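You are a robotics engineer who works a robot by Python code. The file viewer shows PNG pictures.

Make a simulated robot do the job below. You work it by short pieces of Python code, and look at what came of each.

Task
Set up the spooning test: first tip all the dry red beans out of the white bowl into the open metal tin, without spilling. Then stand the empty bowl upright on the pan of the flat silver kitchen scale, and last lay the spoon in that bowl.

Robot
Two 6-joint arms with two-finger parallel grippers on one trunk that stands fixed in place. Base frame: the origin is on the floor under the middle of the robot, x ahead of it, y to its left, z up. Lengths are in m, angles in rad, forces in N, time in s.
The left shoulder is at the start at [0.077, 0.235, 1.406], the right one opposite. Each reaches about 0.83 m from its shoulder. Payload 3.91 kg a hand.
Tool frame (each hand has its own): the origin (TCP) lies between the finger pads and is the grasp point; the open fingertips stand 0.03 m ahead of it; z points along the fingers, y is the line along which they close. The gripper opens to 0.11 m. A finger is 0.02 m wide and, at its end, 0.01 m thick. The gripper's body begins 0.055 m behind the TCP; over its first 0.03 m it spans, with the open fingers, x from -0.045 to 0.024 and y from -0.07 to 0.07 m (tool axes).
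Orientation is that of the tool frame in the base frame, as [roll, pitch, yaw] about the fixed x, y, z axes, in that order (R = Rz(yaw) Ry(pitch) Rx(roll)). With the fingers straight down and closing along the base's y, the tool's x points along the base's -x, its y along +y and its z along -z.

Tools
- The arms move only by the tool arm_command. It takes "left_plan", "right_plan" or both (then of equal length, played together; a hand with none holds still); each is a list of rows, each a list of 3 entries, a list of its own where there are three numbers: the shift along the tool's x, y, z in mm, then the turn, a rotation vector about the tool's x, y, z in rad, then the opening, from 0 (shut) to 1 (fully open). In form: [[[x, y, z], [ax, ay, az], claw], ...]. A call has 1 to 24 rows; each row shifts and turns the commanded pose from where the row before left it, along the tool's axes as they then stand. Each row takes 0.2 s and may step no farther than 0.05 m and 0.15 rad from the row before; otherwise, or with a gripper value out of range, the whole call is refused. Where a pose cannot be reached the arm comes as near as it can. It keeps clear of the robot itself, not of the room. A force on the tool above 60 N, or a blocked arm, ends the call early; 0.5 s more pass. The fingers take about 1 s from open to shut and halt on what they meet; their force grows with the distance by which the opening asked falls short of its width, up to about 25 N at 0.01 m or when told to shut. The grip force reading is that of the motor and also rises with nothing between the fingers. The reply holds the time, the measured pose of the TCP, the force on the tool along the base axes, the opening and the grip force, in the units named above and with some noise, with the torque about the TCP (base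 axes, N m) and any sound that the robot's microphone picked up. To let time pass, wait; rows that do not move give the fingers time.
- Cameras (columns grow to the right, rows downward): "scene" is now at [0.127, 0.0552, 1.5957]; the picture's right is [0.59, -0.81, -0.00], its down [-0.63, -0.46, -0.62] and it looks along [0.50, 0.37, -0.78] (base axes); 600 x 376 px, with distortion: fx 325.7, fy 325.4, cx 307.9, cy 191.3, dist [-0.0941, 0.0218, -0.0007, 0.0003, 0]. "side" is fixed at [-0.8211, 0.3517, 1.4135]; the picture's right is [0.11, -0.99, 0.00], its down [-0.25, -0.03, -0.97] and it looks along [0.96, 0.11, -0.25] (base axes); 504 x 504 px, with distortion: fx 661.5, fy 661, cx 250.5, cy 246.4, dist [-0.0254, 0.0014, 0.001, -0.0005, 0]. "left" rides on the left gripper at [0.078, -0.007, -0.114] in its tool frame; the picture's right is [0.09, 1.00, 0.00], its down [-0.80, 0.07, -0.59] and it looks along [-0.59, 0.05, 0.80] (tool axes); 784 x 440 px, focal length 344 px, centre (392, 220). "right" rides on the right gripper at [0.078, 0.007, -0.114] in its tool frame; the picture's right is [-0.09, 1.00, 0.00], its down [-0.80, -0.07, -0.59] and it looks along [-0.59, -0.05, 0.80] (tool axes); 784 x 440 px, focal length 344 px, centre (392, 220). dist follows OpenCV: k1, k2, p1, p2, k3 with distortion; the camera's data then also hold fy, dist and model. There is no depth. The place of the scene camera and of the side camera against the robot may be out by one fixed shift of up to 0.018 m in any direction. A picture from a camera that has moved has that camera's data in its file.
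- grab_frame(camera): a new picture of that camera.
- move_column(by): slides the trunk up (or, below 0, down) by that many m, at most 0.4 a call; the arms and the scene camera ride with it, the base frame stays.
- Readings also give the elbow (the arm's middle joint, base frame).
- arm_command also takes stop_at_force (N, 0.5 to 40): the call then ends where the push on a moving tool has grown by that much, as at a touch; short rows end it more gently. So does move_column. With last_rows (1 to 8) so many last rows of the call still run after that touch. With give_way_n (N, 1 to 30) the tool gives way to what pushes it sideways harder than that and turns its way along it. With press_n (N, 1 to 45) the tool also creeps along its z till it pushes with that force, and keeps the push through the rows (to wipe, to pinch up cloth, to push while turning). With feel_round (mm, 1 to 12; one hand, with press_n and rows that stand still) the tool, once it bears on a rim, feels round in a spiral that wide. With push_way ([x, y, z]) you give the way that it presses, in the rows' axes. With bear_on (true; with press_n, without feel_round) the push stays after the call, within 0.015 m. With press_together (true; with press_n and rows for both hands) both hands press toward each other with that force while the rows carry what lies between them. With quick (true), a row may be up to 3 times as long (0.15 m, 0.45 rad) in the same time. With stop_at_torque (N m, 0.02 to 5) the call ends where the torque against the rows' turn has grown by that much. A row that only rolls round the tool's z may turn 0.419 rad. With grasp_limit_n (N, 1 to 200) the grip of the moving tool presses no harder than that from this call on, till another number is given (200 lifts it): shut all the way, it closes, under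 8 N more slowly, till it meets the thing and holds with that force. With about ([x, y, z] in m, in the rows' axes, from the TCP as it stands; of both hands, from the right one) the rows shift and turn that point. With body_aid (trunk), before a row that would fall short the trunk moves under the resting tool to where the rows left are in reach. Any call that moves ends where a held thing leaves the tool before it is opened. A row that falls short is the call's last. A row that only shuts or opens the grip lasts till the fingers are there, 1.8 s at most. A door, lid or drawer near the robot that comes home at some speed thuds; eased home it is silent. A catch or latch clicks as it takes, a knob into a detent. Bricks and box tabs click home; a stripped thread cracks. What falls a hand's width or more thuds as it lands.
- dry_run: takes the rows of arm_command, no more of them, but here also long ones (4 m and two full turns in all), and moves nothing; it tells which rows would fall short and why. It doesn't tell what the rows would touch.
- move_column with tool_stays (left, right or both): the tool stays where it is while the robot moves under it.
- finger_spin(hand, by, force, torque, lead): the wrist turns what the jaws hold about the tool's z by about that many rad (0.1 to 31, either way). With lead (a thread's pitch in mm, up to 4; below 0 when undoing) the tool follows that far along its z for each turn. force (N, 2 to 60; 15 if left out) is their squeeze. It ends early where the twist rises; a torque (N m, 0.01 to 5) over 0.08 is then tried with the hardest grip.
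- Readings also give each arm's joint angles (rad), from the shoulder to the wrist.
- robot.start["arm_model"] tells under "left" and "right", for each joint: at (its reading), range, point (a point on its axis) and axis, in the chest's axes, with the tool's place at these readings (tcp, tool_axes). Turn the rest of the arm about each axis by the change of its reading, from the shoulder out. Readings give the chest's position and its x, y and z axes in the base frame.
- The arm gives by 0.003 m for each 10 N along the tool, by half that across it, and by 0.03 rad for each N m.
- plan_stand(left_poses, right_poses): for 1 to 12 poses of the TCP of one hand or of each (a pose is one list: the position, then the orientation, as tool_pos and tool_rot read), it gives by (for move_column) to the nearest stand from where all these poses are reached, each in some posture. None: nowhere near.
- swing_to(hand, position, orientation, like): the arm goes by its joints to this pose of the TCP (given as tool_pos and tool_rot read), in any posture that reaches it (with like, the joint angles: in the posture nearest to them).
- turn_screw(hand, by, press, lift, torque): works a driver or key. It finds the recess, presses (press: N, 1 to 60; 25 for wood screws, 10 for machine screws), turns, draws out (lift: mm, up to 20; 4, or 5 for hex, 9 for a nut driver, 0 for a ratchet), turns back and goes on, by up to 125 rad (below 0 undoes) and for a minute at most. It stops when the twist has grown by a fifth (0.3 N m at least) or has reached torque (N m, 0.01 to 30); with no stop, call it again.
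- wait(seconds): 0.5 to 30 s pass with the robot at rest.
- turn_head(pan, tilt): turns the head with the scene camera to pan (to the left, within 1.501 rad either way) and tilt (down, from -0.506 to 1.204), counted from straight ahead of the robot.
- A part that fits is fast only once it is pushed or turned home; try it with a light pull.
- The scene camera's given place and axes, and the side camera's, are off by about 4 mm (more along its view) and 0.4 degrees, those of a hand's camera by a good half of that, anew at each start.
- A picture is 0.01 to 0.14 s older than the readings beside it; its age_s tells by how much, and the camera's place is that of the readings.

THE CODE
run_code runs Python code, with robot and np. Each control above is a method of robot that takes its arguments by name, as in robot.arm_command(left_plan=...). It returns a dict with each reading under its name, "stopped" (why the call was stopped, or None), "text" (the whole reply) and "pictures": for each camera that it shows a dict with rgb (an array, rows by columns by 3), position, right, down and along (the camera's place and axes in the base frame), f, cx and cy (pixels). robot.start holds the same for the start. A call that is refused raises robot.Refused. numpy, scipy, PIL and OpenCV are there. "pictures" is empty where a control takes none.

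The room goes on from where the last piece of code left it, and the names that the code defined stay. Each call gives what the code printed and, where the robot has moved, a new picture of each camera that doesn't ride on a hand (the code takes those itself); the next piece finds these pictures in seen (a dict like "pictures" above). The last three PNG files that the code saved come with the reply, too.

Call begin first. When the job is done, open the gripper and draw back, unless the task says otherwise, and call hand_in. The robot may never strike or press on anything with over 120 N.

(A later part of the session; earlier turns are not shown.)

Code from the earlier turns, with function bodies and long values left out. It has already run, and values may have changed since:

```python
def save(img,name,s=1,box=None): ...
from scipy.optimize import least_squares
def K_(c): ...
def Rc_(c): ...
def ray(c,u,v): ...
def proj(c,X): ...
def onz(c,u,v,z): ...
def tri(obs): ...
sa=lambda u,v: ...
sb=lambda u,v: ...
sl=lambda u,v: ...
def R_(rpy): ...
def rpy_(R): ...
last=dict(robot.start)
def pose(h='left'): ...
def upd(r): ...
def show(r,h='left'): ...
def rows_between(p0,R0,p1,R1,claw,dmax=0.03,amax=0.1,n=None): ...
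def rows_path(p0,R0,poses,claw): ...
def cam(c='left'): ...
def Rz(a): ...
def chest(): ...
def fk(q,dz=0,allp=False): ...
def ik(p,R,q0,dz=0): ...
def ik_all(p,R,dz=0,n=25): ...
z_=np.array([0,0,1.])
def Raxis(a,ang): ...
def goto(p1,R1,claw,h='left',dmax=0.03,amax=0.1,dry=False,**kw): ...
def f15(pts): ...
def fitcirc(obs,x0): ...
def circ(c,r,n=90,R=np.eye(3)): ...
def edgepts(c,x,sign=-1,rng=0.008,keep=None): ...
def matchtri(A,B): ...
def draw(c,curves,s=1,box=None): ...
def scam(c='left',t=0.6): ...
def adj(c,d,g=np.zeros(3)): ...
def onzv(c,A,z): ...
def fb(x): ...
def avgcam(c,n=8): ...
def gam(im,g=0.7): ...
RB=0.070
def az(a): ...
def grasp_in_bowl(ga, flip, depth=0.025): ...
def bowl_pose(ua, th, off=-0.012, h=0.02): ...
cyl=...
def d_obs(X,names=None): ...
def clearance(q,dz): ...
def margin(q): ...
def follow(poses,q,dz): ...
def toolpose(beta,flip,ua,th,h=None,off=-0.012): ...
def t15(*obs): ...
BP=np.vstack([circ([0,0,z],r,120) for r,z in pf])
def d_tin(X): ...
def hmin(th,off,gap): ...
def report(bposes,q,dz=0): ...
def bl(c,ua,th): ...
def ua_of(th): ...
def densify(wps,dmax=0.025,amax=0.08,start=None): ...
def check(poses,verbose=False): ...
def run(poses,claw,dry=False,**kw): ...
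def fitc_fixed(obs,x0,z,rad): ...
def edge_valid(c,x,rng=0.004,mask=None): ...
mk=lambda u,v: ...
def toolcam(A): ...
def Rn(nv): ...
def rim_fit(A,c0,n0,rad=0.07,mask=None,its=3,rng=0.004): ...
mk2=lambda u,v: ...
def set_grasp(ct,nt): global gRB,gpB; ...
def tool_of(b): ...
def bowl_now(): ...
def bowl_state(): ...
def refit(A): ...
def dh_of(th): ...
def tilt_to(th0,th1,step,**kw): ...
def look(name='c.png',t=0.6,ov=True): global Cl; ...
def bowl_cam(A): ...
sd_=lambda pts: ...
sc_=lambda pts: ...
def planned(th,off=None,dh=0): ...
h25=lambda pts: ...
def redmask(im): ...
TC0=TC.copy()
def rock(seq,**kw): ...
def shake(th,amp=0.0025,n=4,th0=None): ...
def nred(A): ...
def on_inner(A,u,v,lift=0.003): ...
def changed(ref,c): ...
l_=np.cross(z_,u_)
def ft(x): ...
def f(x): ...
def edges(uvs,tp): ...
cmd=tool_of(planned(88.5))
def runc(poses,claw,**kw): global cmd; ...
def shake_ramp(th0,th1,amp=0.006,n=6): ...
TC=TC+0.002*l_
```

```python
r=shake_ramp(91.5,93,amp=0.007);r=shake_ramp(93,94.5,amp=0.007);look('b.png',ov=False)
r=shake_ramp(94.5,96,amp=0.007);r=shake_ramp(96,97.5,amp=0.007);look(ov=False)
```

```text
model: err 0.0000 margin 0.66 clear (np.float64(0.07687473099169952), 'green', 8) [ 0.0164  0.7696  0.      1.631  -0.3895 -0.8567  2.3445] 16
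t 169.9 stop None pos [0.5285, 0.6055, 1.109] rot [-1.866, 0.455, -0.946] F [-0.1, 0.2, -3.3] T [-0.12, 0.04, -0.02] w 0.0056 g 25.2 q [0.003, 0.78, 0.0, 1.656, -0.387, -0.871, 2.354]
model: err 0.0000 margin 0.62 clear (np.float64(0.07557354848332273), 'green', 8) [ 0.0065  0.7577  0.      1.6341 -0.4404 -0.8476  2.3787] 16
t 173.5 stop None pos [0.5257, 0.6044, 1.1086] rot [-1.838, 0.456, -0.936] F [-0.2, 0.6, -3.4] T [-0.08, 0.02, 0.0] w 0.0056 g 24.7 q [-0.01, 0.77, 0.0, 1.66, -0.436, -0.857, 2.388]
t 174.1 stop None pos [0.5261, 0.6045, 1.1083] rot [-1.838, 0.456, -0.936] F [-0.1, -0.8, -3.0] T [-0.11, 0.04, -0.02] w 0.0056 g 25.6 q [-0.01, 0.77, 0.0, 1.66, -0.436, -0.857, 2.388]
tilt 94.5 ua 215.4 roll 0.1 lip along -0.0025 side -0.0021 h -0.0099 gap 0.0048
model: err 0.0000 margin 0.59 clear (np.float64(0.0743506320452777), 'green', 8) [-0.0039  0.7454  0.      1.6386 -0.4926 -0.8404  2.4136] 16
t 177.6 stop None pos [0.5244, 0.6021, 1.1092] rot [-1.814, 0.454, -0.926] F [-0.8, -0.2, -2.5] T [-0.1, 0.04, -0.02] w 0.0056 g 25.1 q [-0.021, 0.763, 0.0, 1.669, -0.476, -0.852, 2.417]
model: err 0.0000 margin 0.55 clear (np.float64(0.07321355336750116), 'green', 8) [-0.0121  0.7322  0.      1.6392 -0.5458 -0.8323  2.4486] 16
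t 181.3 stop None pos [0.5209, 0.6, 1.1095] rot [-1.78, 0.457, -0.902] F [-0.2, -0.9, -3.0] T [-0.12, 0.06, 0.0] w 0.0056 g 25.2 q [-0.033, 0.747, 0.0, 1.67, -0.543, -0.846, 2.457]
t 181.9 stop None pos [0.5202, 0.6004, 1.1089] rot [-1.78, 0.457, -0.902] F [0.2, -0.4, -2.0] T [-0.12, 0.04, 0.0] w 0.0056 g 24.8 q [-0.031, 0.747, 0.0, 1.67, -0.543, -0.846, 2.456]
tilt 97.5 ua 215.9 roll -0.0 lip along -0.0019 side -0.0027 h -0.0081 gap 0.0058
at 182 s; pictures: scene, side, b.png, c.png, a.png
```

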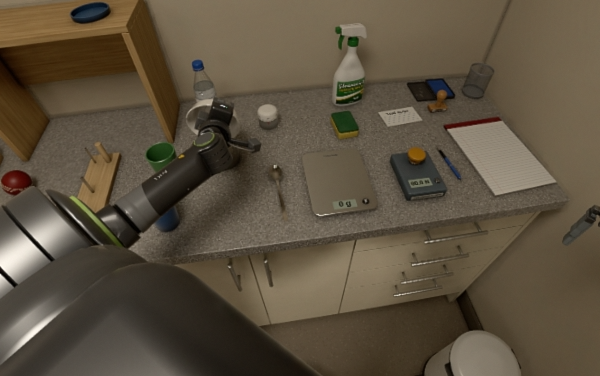

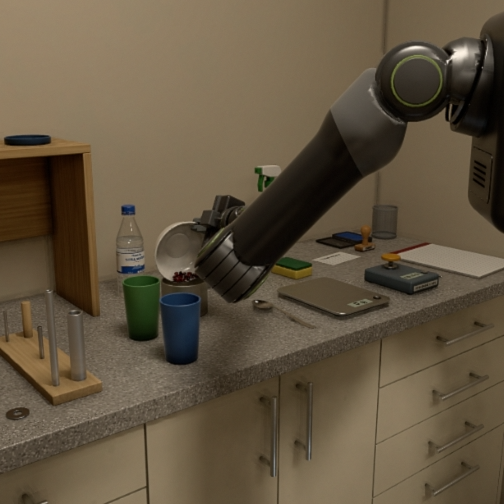

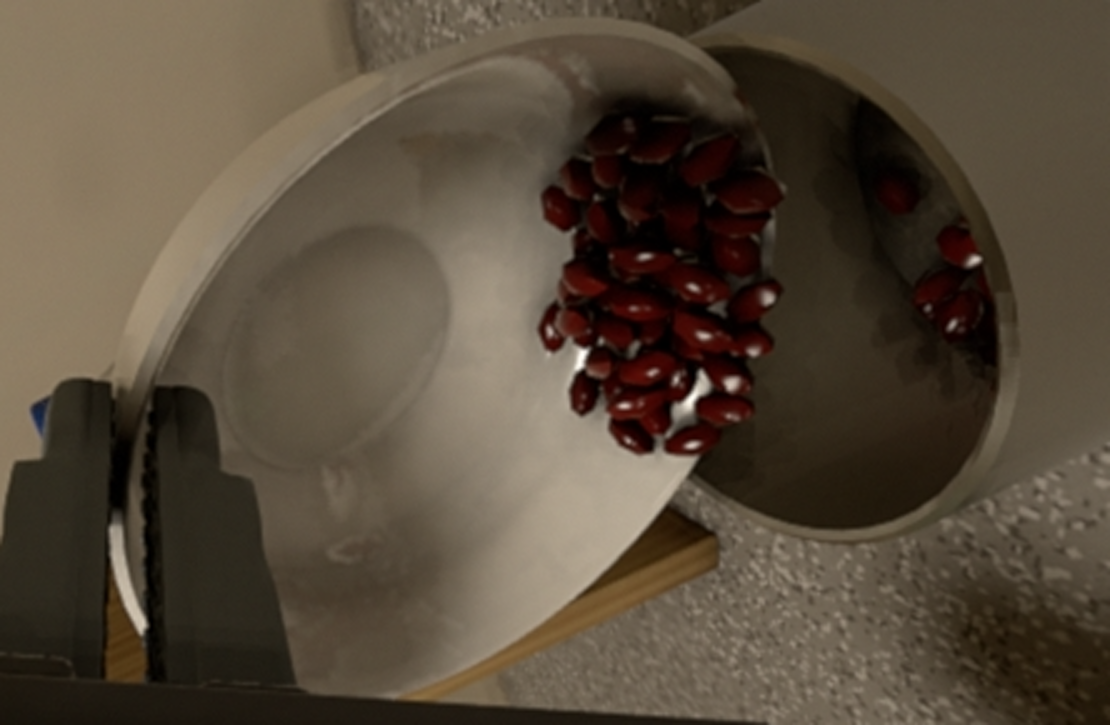

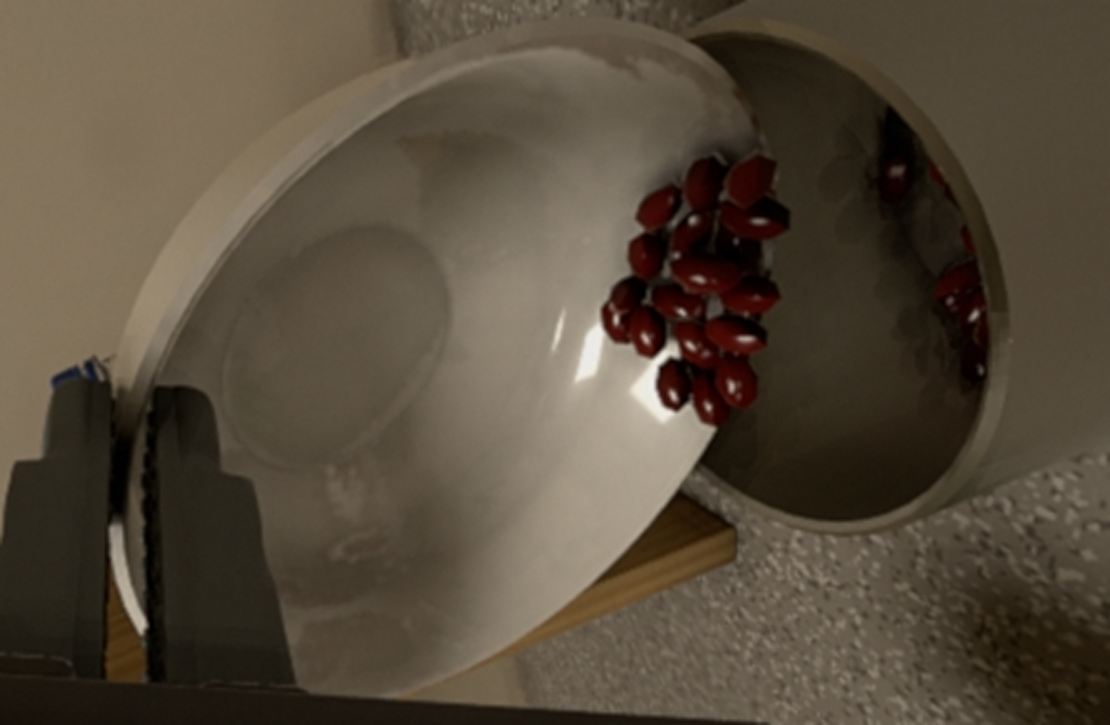

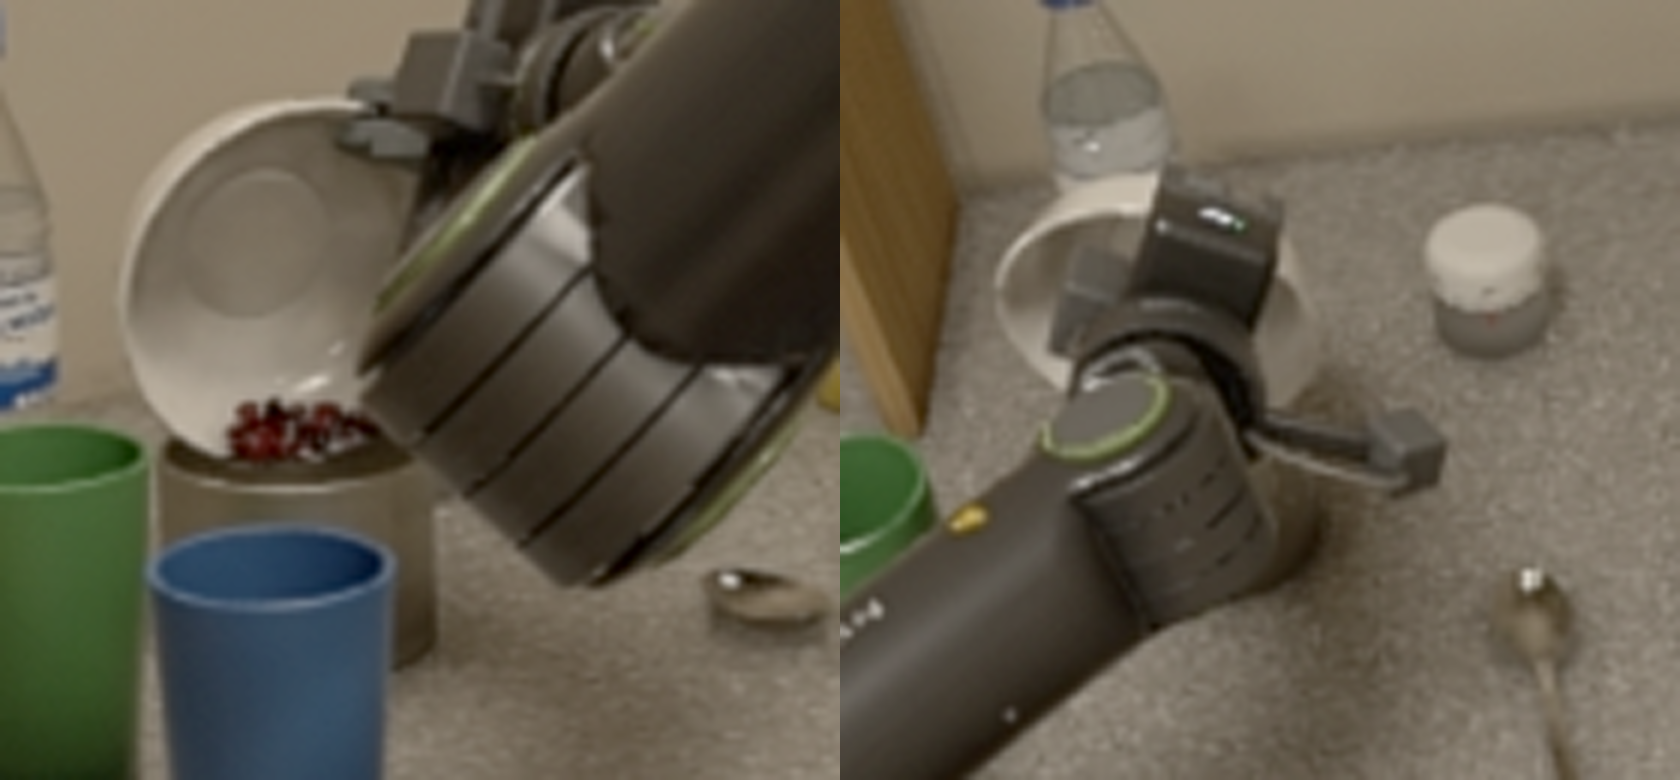

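```python
TC=TC+0.002*z_+0.001*l_
OFF=-0.005
r=shake_ramp(97.5,100.5,amp=0.006);r=shake_ramp(100.5,103,amp=0.006);look('b.png',ov=False)
r=shake_ramp(103,106,amp=0.006);look(ov=False)
print(last['left_elbow'])
```

```text
model: err 0.0000 margin 0.49 clear (np.float64(0.07298867799918335), 'green', 8) [-0.0209  0.7084  0.      1.6354 -0.6484 -0.8187  2.5162] 16
t 185.6 stop None pos [0.5206, 0.5962, 1.1074] rot [-1.718, 0.454, -0.869] F [-0.3, -0.1, -2.4] T [-0.14, 0.0, 0.0] w 0.0056 g 25.2 q [-0.033, 0.714, 0.0, 1.653, -0.654, -0.826, 2.525]
model: err 0.0000 margin 0.42 clear (np.float64(0.07156898617055006), 'green', 8) [-0.033   0.6856  0.      1.6321 -0.7425 -0.8088  2.5801] 16
t 189.0 stop None pos [0.5148, 0.5943, 1.1073] rot [-1.671, 0.453, -0.849] F [0.6, 0.8, -1.9] T [-0.15, 0.05, -0.03] w 0.0056 g 25.3 q [-0.047, 0.698, 0.0, 1.653, -0.737, -0.813, 2.583]
t 189.6 stop None pos [0.5151, 0.5944, 1.107] rot [-1.673, 0.453, -0.849] F [-0.2, -0.6, -2.8] T [-0.15, 0.03, -0.02] w 0.0056 g 25.2 q [-0.047, 0.696, 0.0, 1.651, -0.737, -0.813, 2.583]
tilt 103.0 ua 216.2 roll -0.2 lip along -0.0066 side -0.0023 h -0.0090 gap 0.0051
model: err 0.0000 margin 0.34 clear (np.float64(0.07027363602251414), 'green', 8) [-0.0459  0.658   0.      1.6239 -0.8591 -0.7996  2.6613] 16
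t 193.0 stop None pos [0.5088, 0.5881, 1.1055] rot [-1.615, 0.449, -0.819] F [-0.1, -0.1, -2.7] T [-0.15, 0.08, 0.02] w 0.0056 g 25.3 q [-0.063, 0.668, 0.0, 1.648, -0.852, -0.805, 2.66]
t 193.6 stop None pos [0.5092, 0.5881, 1.1053] rot [-1.615, 0.447, -0.819] F [-0.5, -0.6, -3.2] T [-0.13, 0.04, 0.02] w 0.0056 g 24.9 q [-0.061, 0.668, 0.0, 1.648, -0.853, -0.805, 2.66]
tilt 106.0 ua 216.5 roll -0.1 lip along -0.0046 side -0.0008 h -0.0087 gap 0.0062
[0.0793, 0.4505, 1.1331]
at 194 s; pictures: scene, side, b.png, c.png, a.png
```

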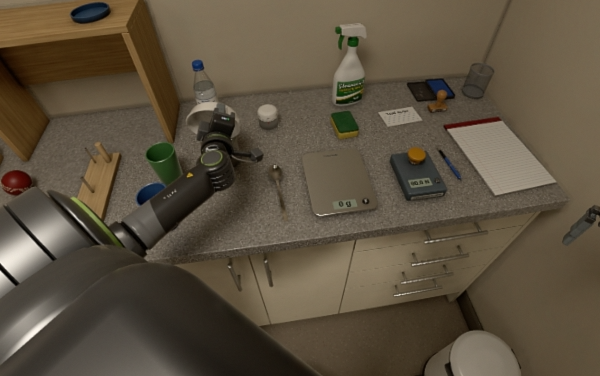

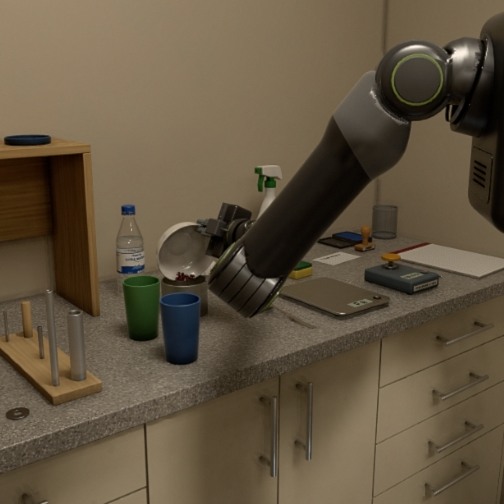

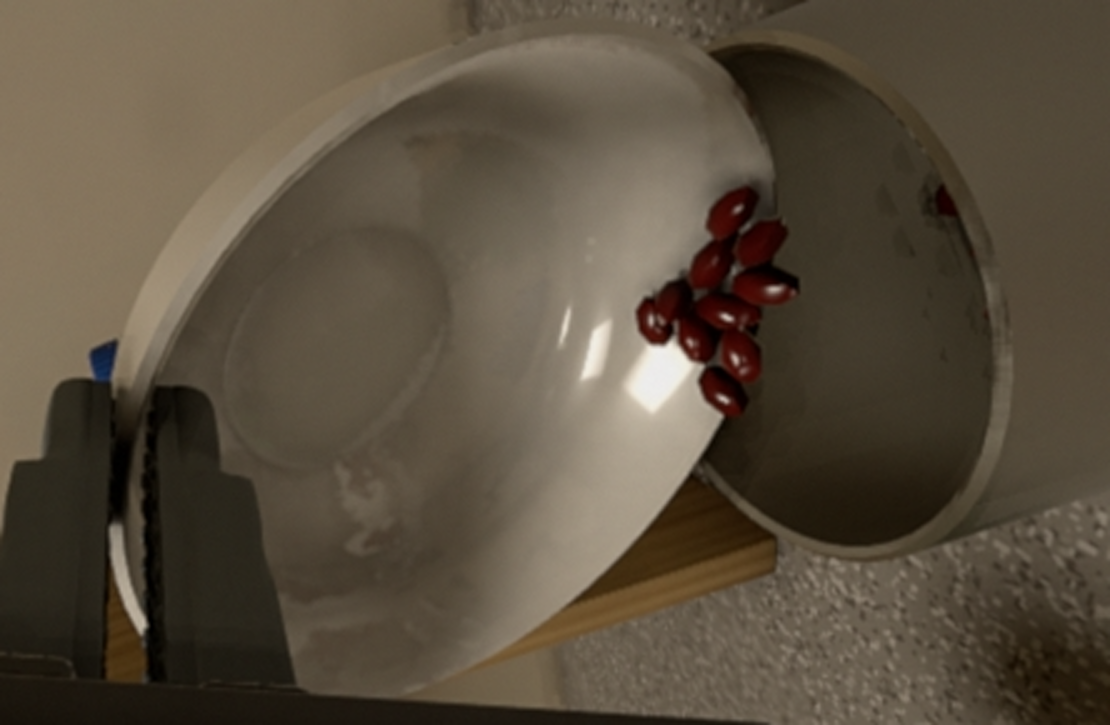

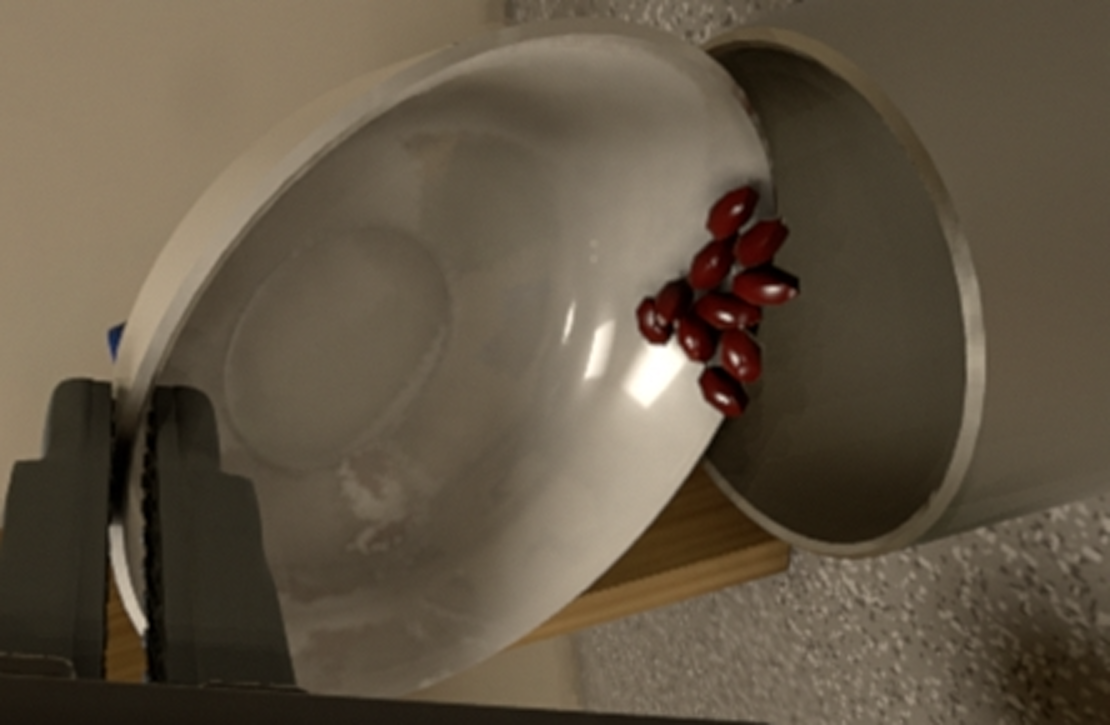

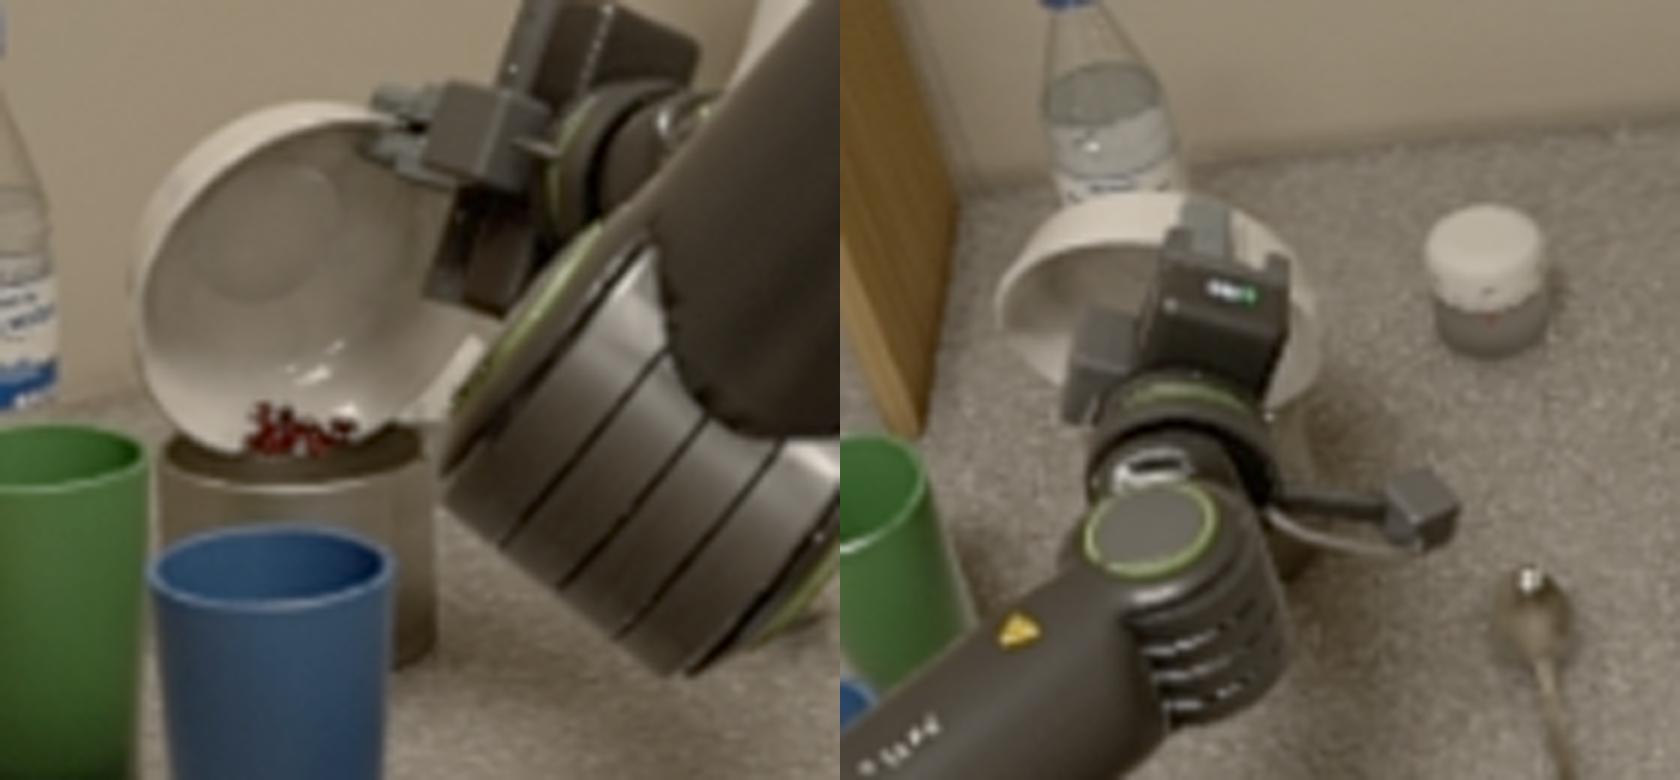

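```python
TC=TC+0.003*z_
r=shake_ramp(106,110,amp=0.008);look('b.png',ov=False)
r=shake_ramp(110,113,amp=0.008);look(ov=False)
```

```text
model: err 0.0000 margin 0.23 clear (np.float64(0.06995336911503967), 'green', 8) [-0.0595  0.6254  0.      1.6139 -1.008  -0.7983  2.7662] 16
t 197.1 stop None pos [0.5047, 0.5847, 1.1058] rot [-1.539, 0.433, -0.777] F [0.7, -0.4, -2.4] T [-0.15, 0.05, 0.03] w 0.0056 g 25.7 q [-0.073, 0.637, 0.0, 1.635, -1.0, -0.803, 2.766]
t 197.7 stop None pos [0.5052, 0.5849, 1.1057] rot [-1.539, 0.433, -0.777] F [0.1, -0.3, -1.3] T [-0.13, 0.04, 0.0] w 0.0056 g 25.6 q [-0.072, 0.637, 0.0, 1.635, -1.0, -0.803, 2.766]
tilt 110.0 ua 217.1 roll 0.2 lip along -0.0079 side -0.0004 h -0.0081 gap 0.0064
model: err 0.0000 margin 0.14 clear (np.float64(0.0695691592787838), 'green', 8) [-0.0692  0.6008  0.      1.5993 -1.125  -0.8009  2.8529] 16
t 201.3 stop None pos [0.4992, 0.579, 1.1043] rot [-1.48, 0.423, -0.745] F [0.2, 0.9, -2.2] T [-0.13, 0.04, 0.01] w 0.0056 g 24.5 q [-0.08, 0.606, 0.0, 1.618, -1.124, -0.805, 2.857]
t 201.9 stop None pos [0.4997, 0.5791, 1.1041] rot [-1.48, 0.423, -0.745] F [0.9, -0.6, -2.7] T [-0.16, 0.05, -0.02] w 0.0056 g 25.3 q [-0.08, 0.606, 0.0, 1.618, -1.124, -0.805, 2.857]
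tilt 113.1 ua 217.5 roll 0.2 lip along -0.0064 side 0.0007 h -0.0067 gap 0.0072
at 202 s; pictures: scene, side, b.png, c.png, a.png
```

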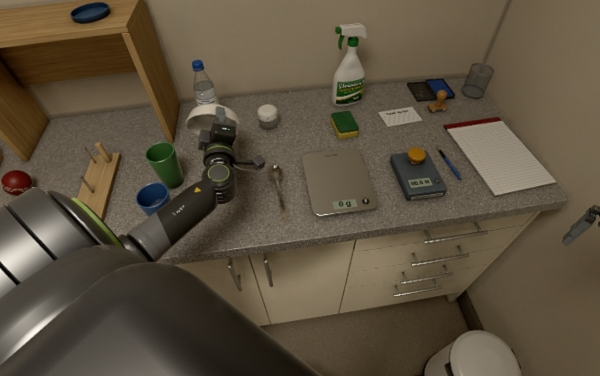

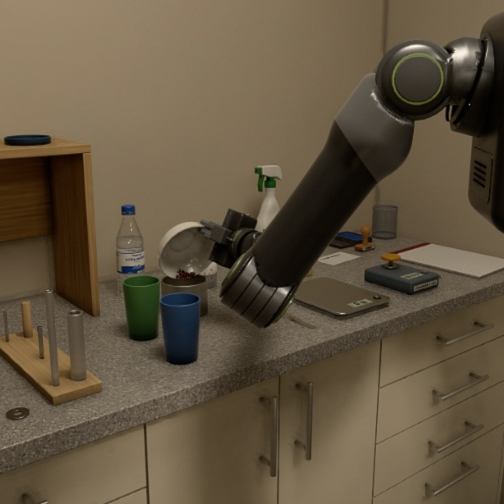

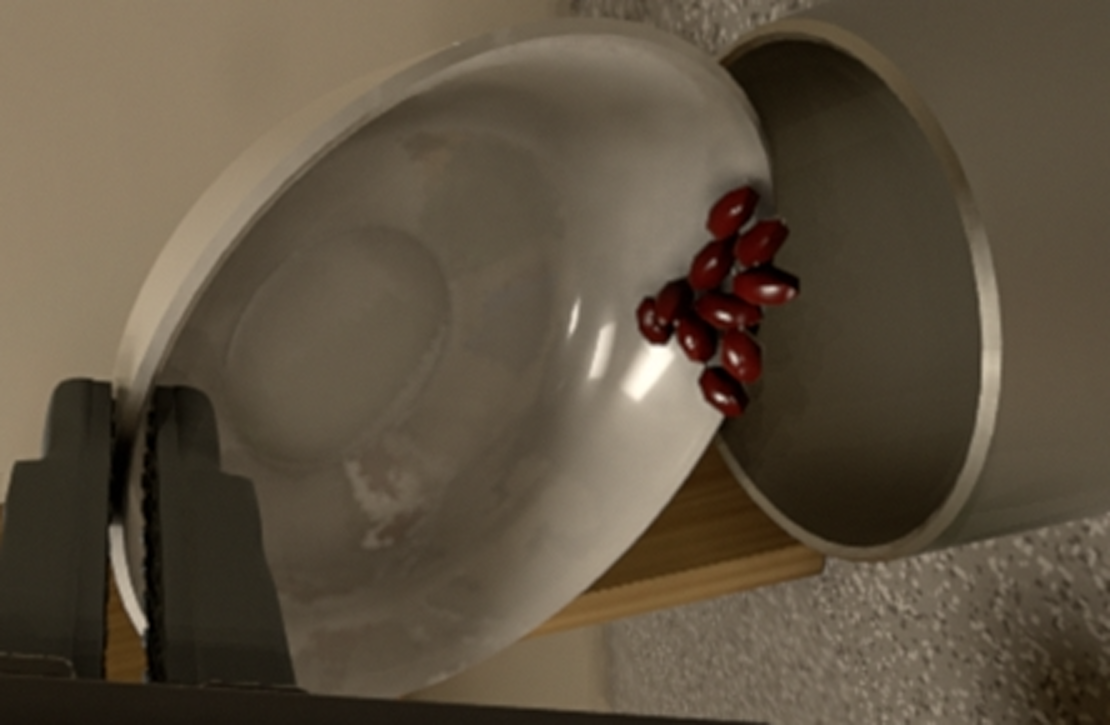

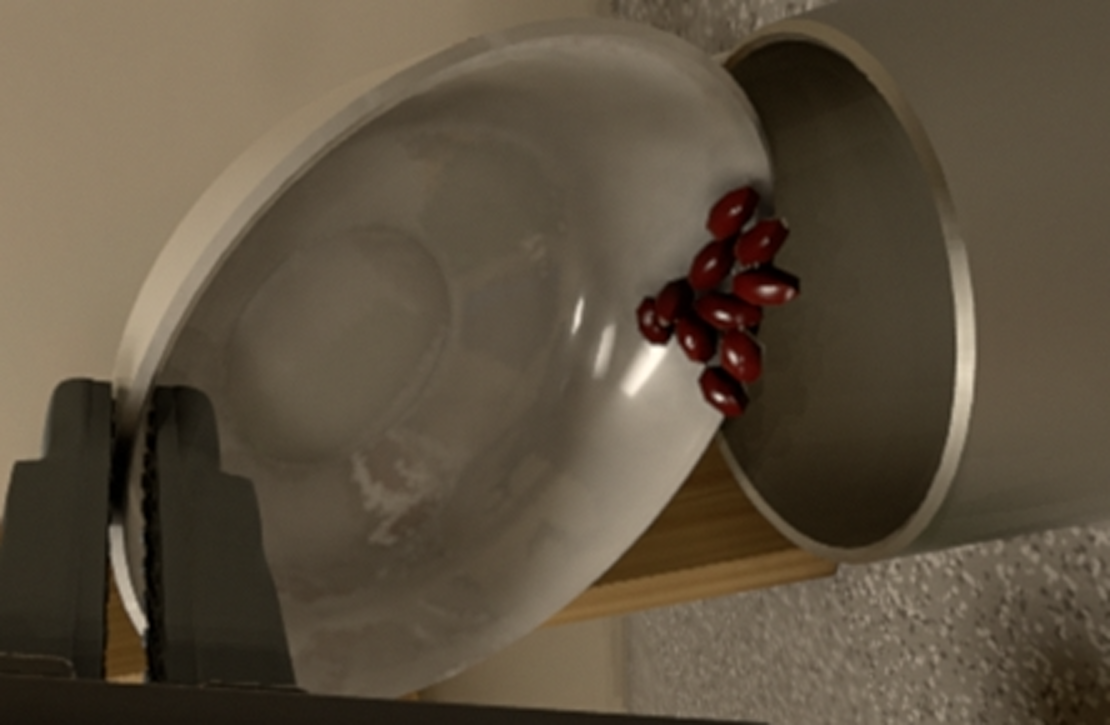

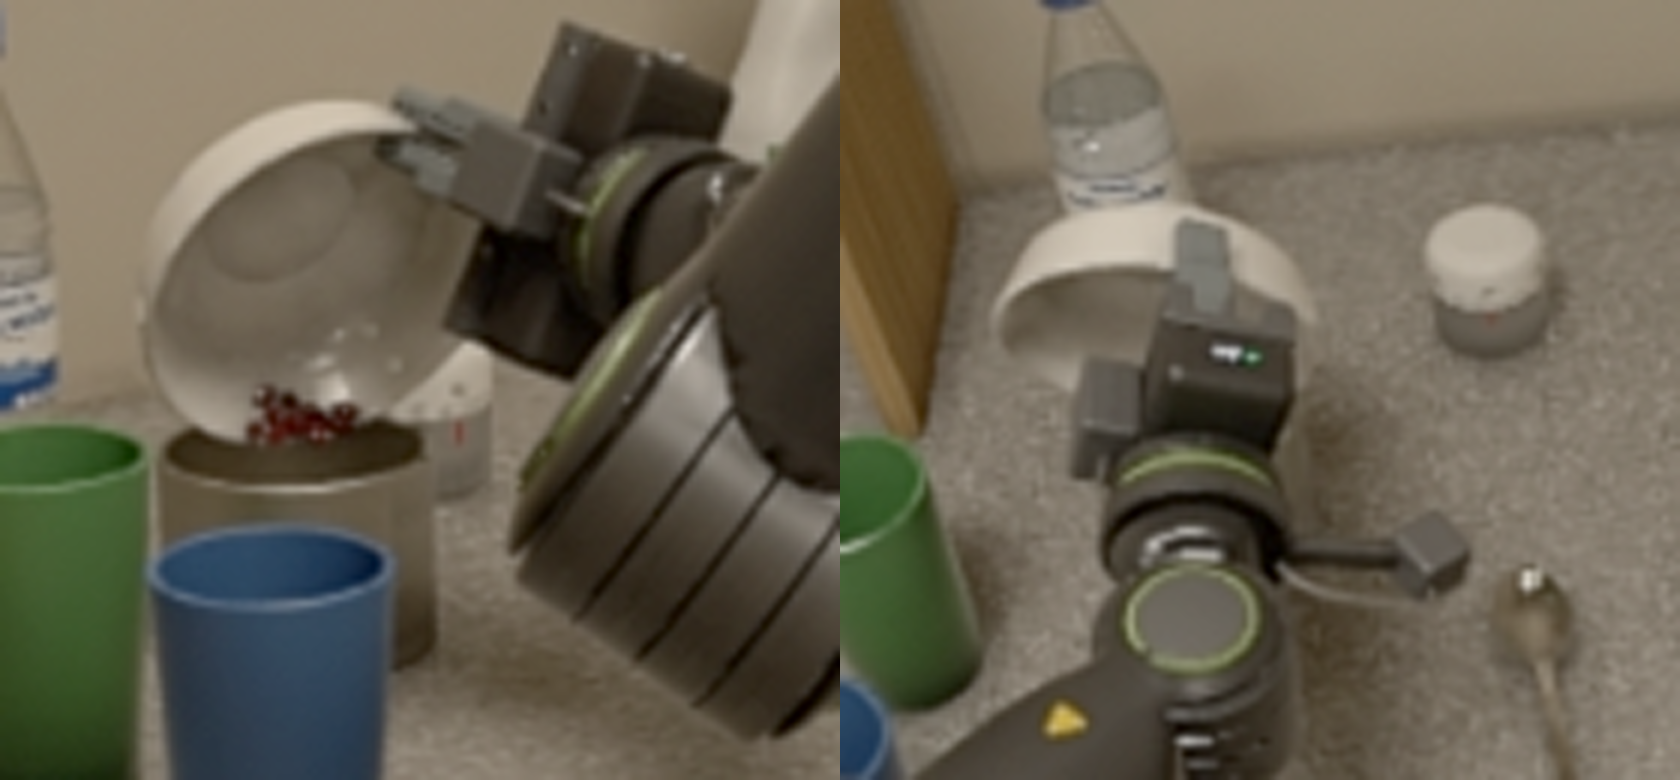

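```python
def vshake(th,up=0.012,du=0.0,n=4):
    b=planned(th);u=az(np.radians(ua_of(th)));seq=[]
    for i in range(n): seq+=[tool_of((b[0]+z_*up-u*du,b[1])),tool_of((b[0]+z_*0.002+u*du*0.5,b[1]))]
    seq+=[tool_of(b)]*2
    return runc(seq,0)
def nbeans(c): return int(redmask(c['rgb'][60:190,560:670]).sum())
print(nbeans(Cl))
for up,du in((0.014,0.0),(0.022,0.004)):
    r=vshake(113,up,du);c=scam();print(up,nbeans(c))
    if nbeans(c)<40: break
look(ov=False)
```

```text
2477
model: err 0.0000 margin 0.15 clear (np.float64(0.07199333743806462), 'green', 8) [-0.0692  0.601   0.      1.5991 -1.125  -0.8008  2.8531] 10
t 203.9 stop None pos [0.4989, 0.5785, 1.1026] rot [-1.48, 0.423, -0.745] F [0.3, -0.4, -1.7] T [-0.12, 0.06, 0.0] w 0.0056 g 24.9 q [-0.08, 0.606, 0.0, 1.614, -1.129, -0.801, 2.861]
0.014 2482
model: err 0.0000 margin 0.15 clear (np.float64(0.07199333608568355), 'green', 8) [-0.0694  0.6009  0.      1.5996 -1.125  -0.801   2.8529] 10
t 206.6 stop None pos [0.4989, 0.5788, 1.1031] rot [-1.48, 0.423, -0.745] F [-0.8, 0.1, -2.4] T [-0.16, 0.07, 0.0] w 0.0056 g 24.7 q [-0.08, 0.607, 0.0, 1.614, -1.126, -0.803, 2.861]
0.022 2474
t 207.8 stop None pos [0.5004, 0.5805, 1.1038] rot [-1.48, 0.423, -0.745] F [-0.4, 0.0, -2.0] T [-0.16, 0.08, -0.01] w 0.0056 g 25.2 q [-0.08, 0.607, 0.0, 1.616, -1.124, -0.803, 2.859]
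tilt 113.1 ua 217.5 roll 0.2 lip along -0.0078 side 0.0000 h -0.0070 gap 0.0071
at 208 s; pictures: scene, side, c.png, a.png
```

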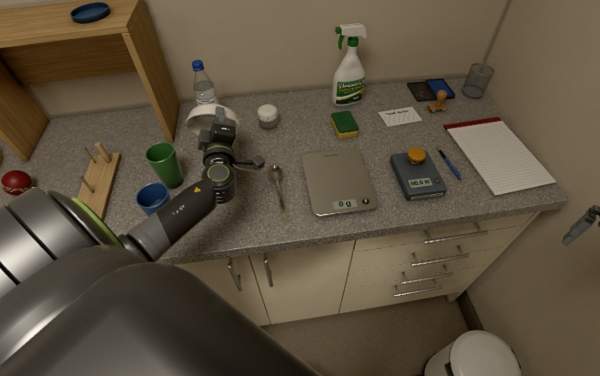

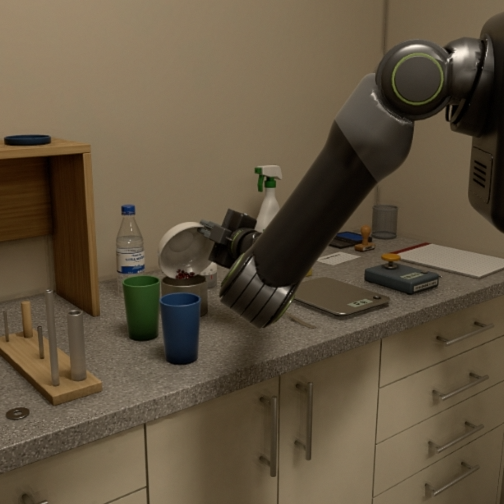

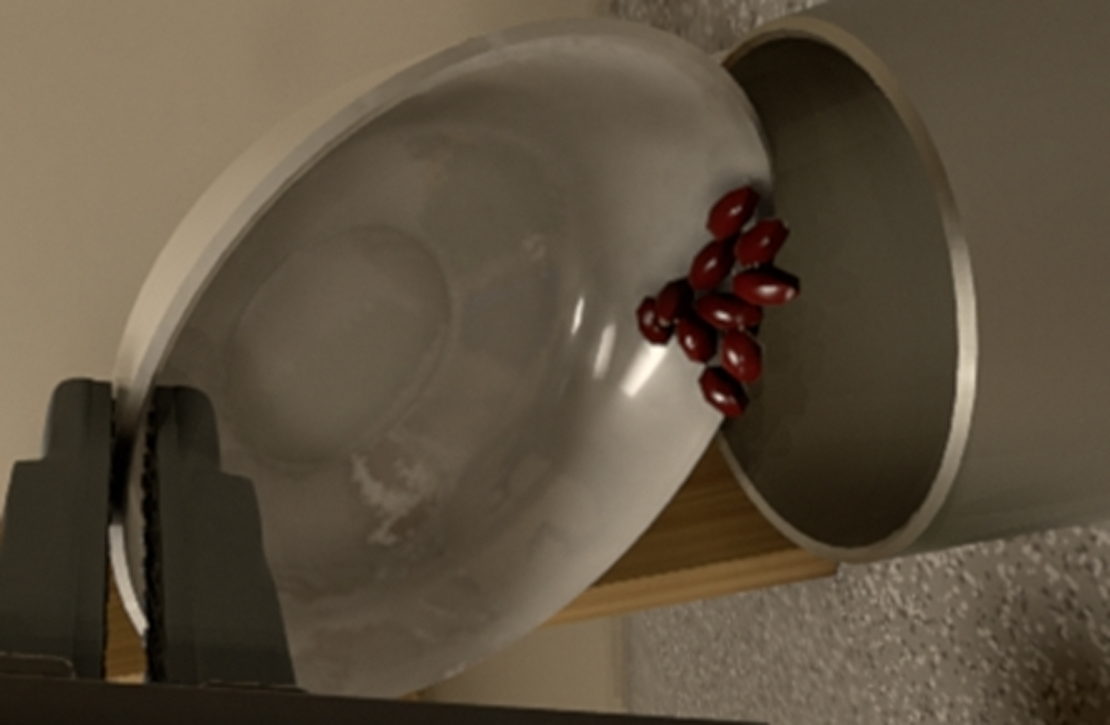

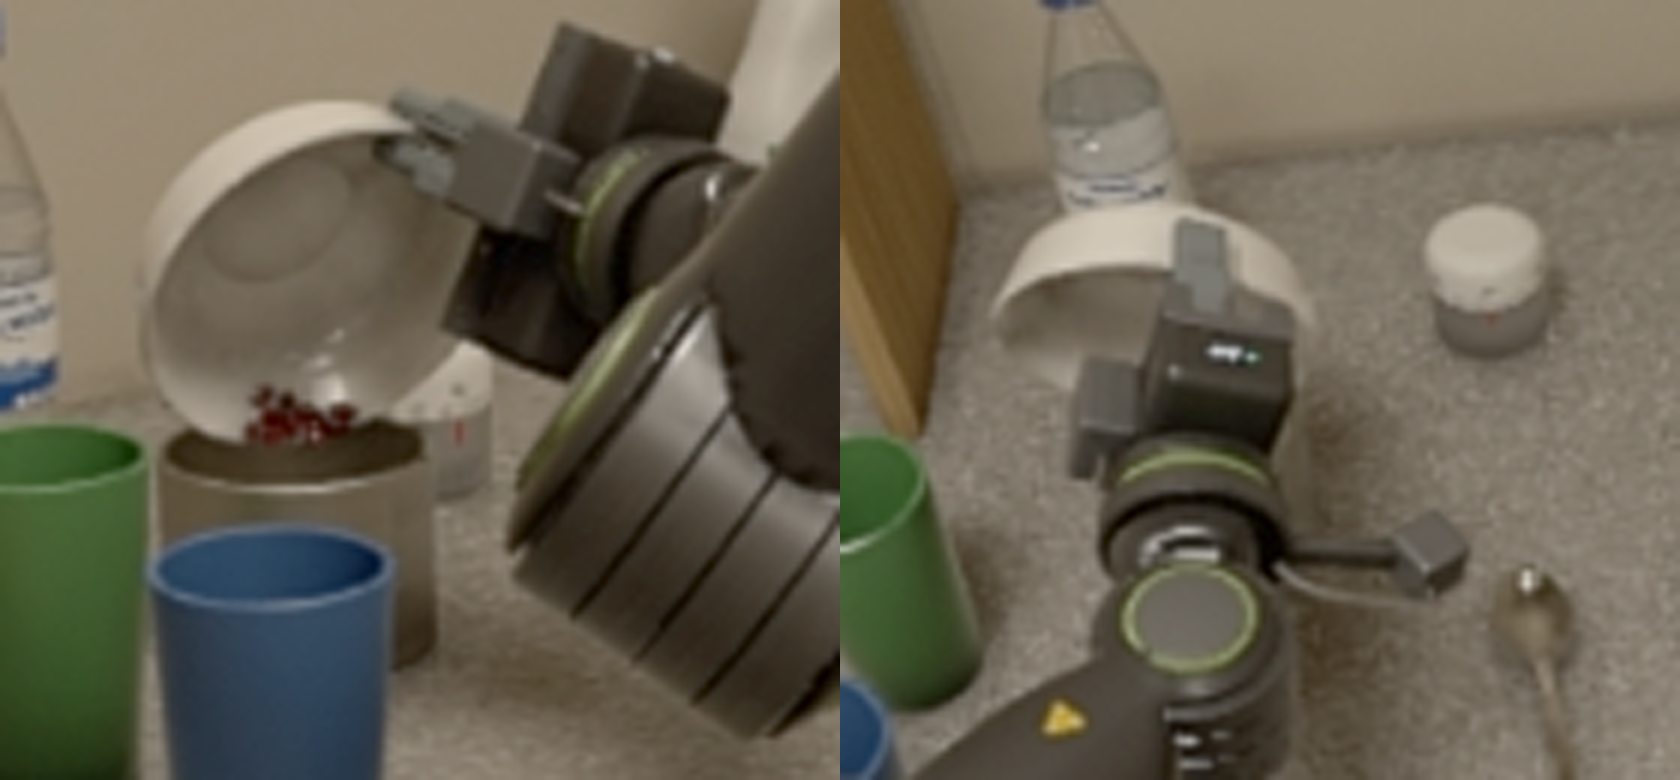

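```python
cyl['tin']=(TC0[0],TC0[1],0.991,0.05)
def bowl_pose2(ua,th,roll,off,h,lat=0):
    R=Rz(np.radians(ua))@Raxis([0,1,0],np.radians(th))@Rz(np.radians(roll));u=az(np.radians(ua))
    lip=TC+u*off+z_*h+np.cross(z_,u)*lat
    return lip-R@np.array([RB,0,0]),R
qn=np.array(last['left_joint angles'])
for roll in (-15,0,15):
  for ua in (205,217,230,242):
    q=qn.copy();line='roll %d ua %d: '%(roll,ua)
    for th in (113,120,127,134,141):
        b=bowl_pose2(ua,th,roll,-0.006,0.005);q,e=ik(*tool_of(b),q);c=clearance(q,0)
        line+=' | %d e%.3f q5 %.2f q7 %.2f c%.3f %s'%(th,e,q[4],q[6],c[0],c[1][:3])
    print(line)
```

```text
roll -15 ua 205:  | 113 e0.000 q5 -1.25 q7 2.74 c0.074 tin | 120 e0.002 q5 -1.56 q7 3.00 c0.071 blu | 127 e0.031 q5 -1.63 q7 3.00 c0.069 blu | 134 e0.061 q5 -1.69 q7 3.00 c0.070 blu | 141 e0.092 q5 -1.76 q7 3.00 c0.073 blu
roll -15 ua 217:  | 113 e0.000 q5 -1.23 q7 2.58 c0.075 tin | 120 e0.000 q5 -1.50 q7 2.81 c0.072 tin | 127 e0.005 q5 -1.72 q7 3.00 c0.064 cou | 134 e0.034 q5 -1.79 q7 3.00 c0.059 cou | 141 e0.064 q5 -1.86 q7 3.00 c0.054 cou
roll -15 ua 230:  | 113 e0.000 q5 -1.28 q7 2.52 c0.075 tin | 120 e0.000 q5 -1.50 q7 2.71 c0.072 tin | 127 e0.000 q5 -1.71 q7 2.90 c0.059 cou | 134 e0.012 q5 -1.84 q7 3.00 c0.040 cou | 141 e0.040 q5 -1.92 q7 3.00 c0.033 cou
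roll -15 ua 242:  | 113 e0.000 q5 -1.33 q7 2.54 c0.076 tin | 120 e0.000 q5 -1.51 q7 2.69 c0.073 tin | 127 e0.000 q5 -1.69 q7 2.86 c0.059 cou | 134 e0.004 q5 -1.83 q7 3.00 c0.032 cou | 141 e0.029 q5 -1.91 q7 3.00 c0.023 cou
roll 0 ua 205:  | 113 e0.005 q5 -1.11 q7 3.00 c0.058 gre | 120 e0.033 q5 -1.21 q7 3.00 c0.064 blu | 127 e0.063 q5 -1.30 q7 3.00 c0.062 blu | 134 e0.093 q5 -1.39 q7 3.00 c0.063 blu | 141 e0.125 q5 -1.47 q7 3.00 c0.066 blu
roll 0 ua 217:  | 113 e0.000 q5 -1.07 q7 2.82 c0.075 gre | 120 e0.006 q5 -1.33 q7 3.00 c0.070 blu | 127 e0.035 q5 -1.42 q7 3.00 c0.070 blu | 134 e0.065 q5 -1.52 q7 3.00 c0.071 blu | 141 e0.096 q5 -1.61 q7 3.00 c0.075 blu
roll 0 ua 230:  | 113 e0.000 q5 -1.11 q7 2.71 c0.077 tin | 120 e0.000 q5 -1.36 q7 2.89 c0.073 tin | 127 e0.012 q5 -1.54 q7 3.00 c0.077 tin | 134 e0.041 q5 -1.64 q7 3.00 c0.080 cou | 141 e0.070 q5 -1.73 q7 3.00 c0.074 cou
roll 0 ua 242:  | 113 e0.000 q5 -1.18 q7 2.68 c0.078 tin | 120 e0.000 q5 -1.39 q7 2.83 c0.074 tin | 127 e0.000 q5 -1.59 q7 2.99 c0.071 tin | 134 e0.025 q5 -1.70 q7 3.00 c0.066 cou | 141 e0.052 q5 -1.80 q7 3.00 c0.057 cou
roll 15 ua 205:  | 113 e0.051 q5 -0.77 q7 3.00 c0.059 gre | 120 e0.079 q5 -0.89 q7 3.00 c0.069 blu | 127 e0.108 q5 -1.01 q7 3.00 c0.066 blu | 134 e0.137 q5 -1.11 q7 3.00 c0.067 blu | 141 e0.168 q5 -1.21 q7 3.00 c0.069 blu
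roll 15 ua 217:  | 113 e0.024 q5 -0.88 q7 3.00 c0.062 gre | 120 e0.050 q5 -1.01 q7 3.00 c0.065 blu | 127 e0.078 q5 -1.13 q7 3.00 c0.065 blu | 134 e0.106 q5 -1.24 q7 3.00 c0.067 blu | 141 e0.137 q5 -1.34 q7 3.00 c0.070 blu
roll 15 ua 230:  | 113 e0.000 q5 -1.01 q7 3.00 c0.071 gre | 120 e0.024 q5 -1.15 q7 3.00 c0.073 blu | 127 e0.051 q5 -1.27 q7 3.00 c0.075 blu | 134 e0.079 q5 -1.39 q7 3.00 c0.078 blu | 141 e0.108 q5 -1.49 q7 3.00 c0.081 blu
roll 15 ua 242:  | 113 e0.000 q5 -1.07 q7 2.91 c0.078 tin | 120 e0.008 q5 -1.26 q7 3.00 c0.080 tin | 127 e0.033 q5 -1.39 q7 3.00 c0.091 tin | 134 e0.060 q5 -1.51 q7 3.00 c0.095 blu | 141 e0.088 q5 -1.62 q7 3.00 c0.095 cou
at 208 s; pictures: none, as the robot has not moved
```

```python
cyl.pop('tin')
def pose3(ua,th,roll,gap=0.0075):
    lat=-0.3*0.07*np.sin(np.radians(-roll))
    for h in np.arange(0.03,-0.02,-0.0005):
        b=bowl_pose2(ua,th,roll,-0.005,h,lat)
        if d_tin(b[0]+BP[:1500]@b[1].T).min()<gap: break
    return bowl_pose2(ua,th,roll,-0.005,h+0.0005,lat),h
K=np.array([(217.5,113,0),(228,115,-4),(236,120,-9),(240,127,-15)])
path=np.vstack([np.linspace(K[i],K[i+1],13)[1:] for i in range(3)])
bs=[pose3(*k) for k in path];print([round(h,4) for b,h in bs][::4])
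for b,h in (bs[0],bs[-1]):
    X=circ(b[0],.07,360,b[1]);print('lowest',X[X[:,2].argmin()]-TC,'beans',b[0]+b[1][:,0]*.07-TC)
r=runc([tool_of(b) for b,h in bs[:24]],0);c=scam();print(nbeans(c));save(c['rgb'],'b.png',2.5,(340,0,784,290))
if r and nbeans(c)>40: r=runc([tool_of(b) for b,h in bs[24:]],0)
look(ov=False)
```

```text
[np.float64(-0.0065), np.float64(-0.006), np.float64(-0.005), np.float64(-0.004), np.float64(-0.0025), np.float64(-0.0015), np.float64(-0.0), np.float64(0.001), np.float64(0.0025)]
lowest [ 0.0038  0.0032 -0.006 ] beans [ 0.0038  0.0032 -0.006 ]
lowest [ 0.0142 -0.0008  0.0026] beans [-0.0022  0.007   0.0045]
model: err 0.0000 margin 0.16 clear (np.float64(0.07433486694843545), 'green', 8) [ 0.1757  0.3857  0.      1.326  -1.4594 -1.1416  2.761 ] 24
t 213.0 stop None pos [0.5266, 0.5552, 1.0975] rot [-1.312, 0.537, -0.277] F [0.1, 0.2, -2.1] T [-0.15, 0.0, 0.01] w 0.0056 g 25.2 q [0.161, 0.387, 0.0, 1.356, -1.454, -1.141, 2.747]
2230
model: err 0.0000 margin 0.14 clear (np.float64(0.05889528425181127), 'counter', 22) [ 0.2895  0.3279  0.      1.0693 -1.6855 -1.2882  2.8602] 12
t 216.4 stop None pos [0.5371, 0.5422, 1.0882] rot [-1.137, 0.57, -0.059] F [-0.7, 0.3, -2.7] T [-0.15, -0.01, 0.01] w 0.0056 g 24.7 q [0.272, 0.328, 0.0, 1.11, -1.682, -1.285, 2.84]
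t 217.0 stop None pos [0.5372, 0.5422, 1.0884] rot [-1.139, 0.57, -0.059] F [-0.3, 0.5, -2.1] T [-0.13, -0.03, -0.02] w 0.0056 g 24.7 q [0.272, 0.328, 0.0, 1.112, -1.681, -1.283, 2.84]
tilt 127.9 ua 248.9 roll -12.0 lip along -0.0062 side -0.0033 h 0.0049 gap 0.0079
at 217 s; pictures: scene, side, b.png, c.png, a.png
```

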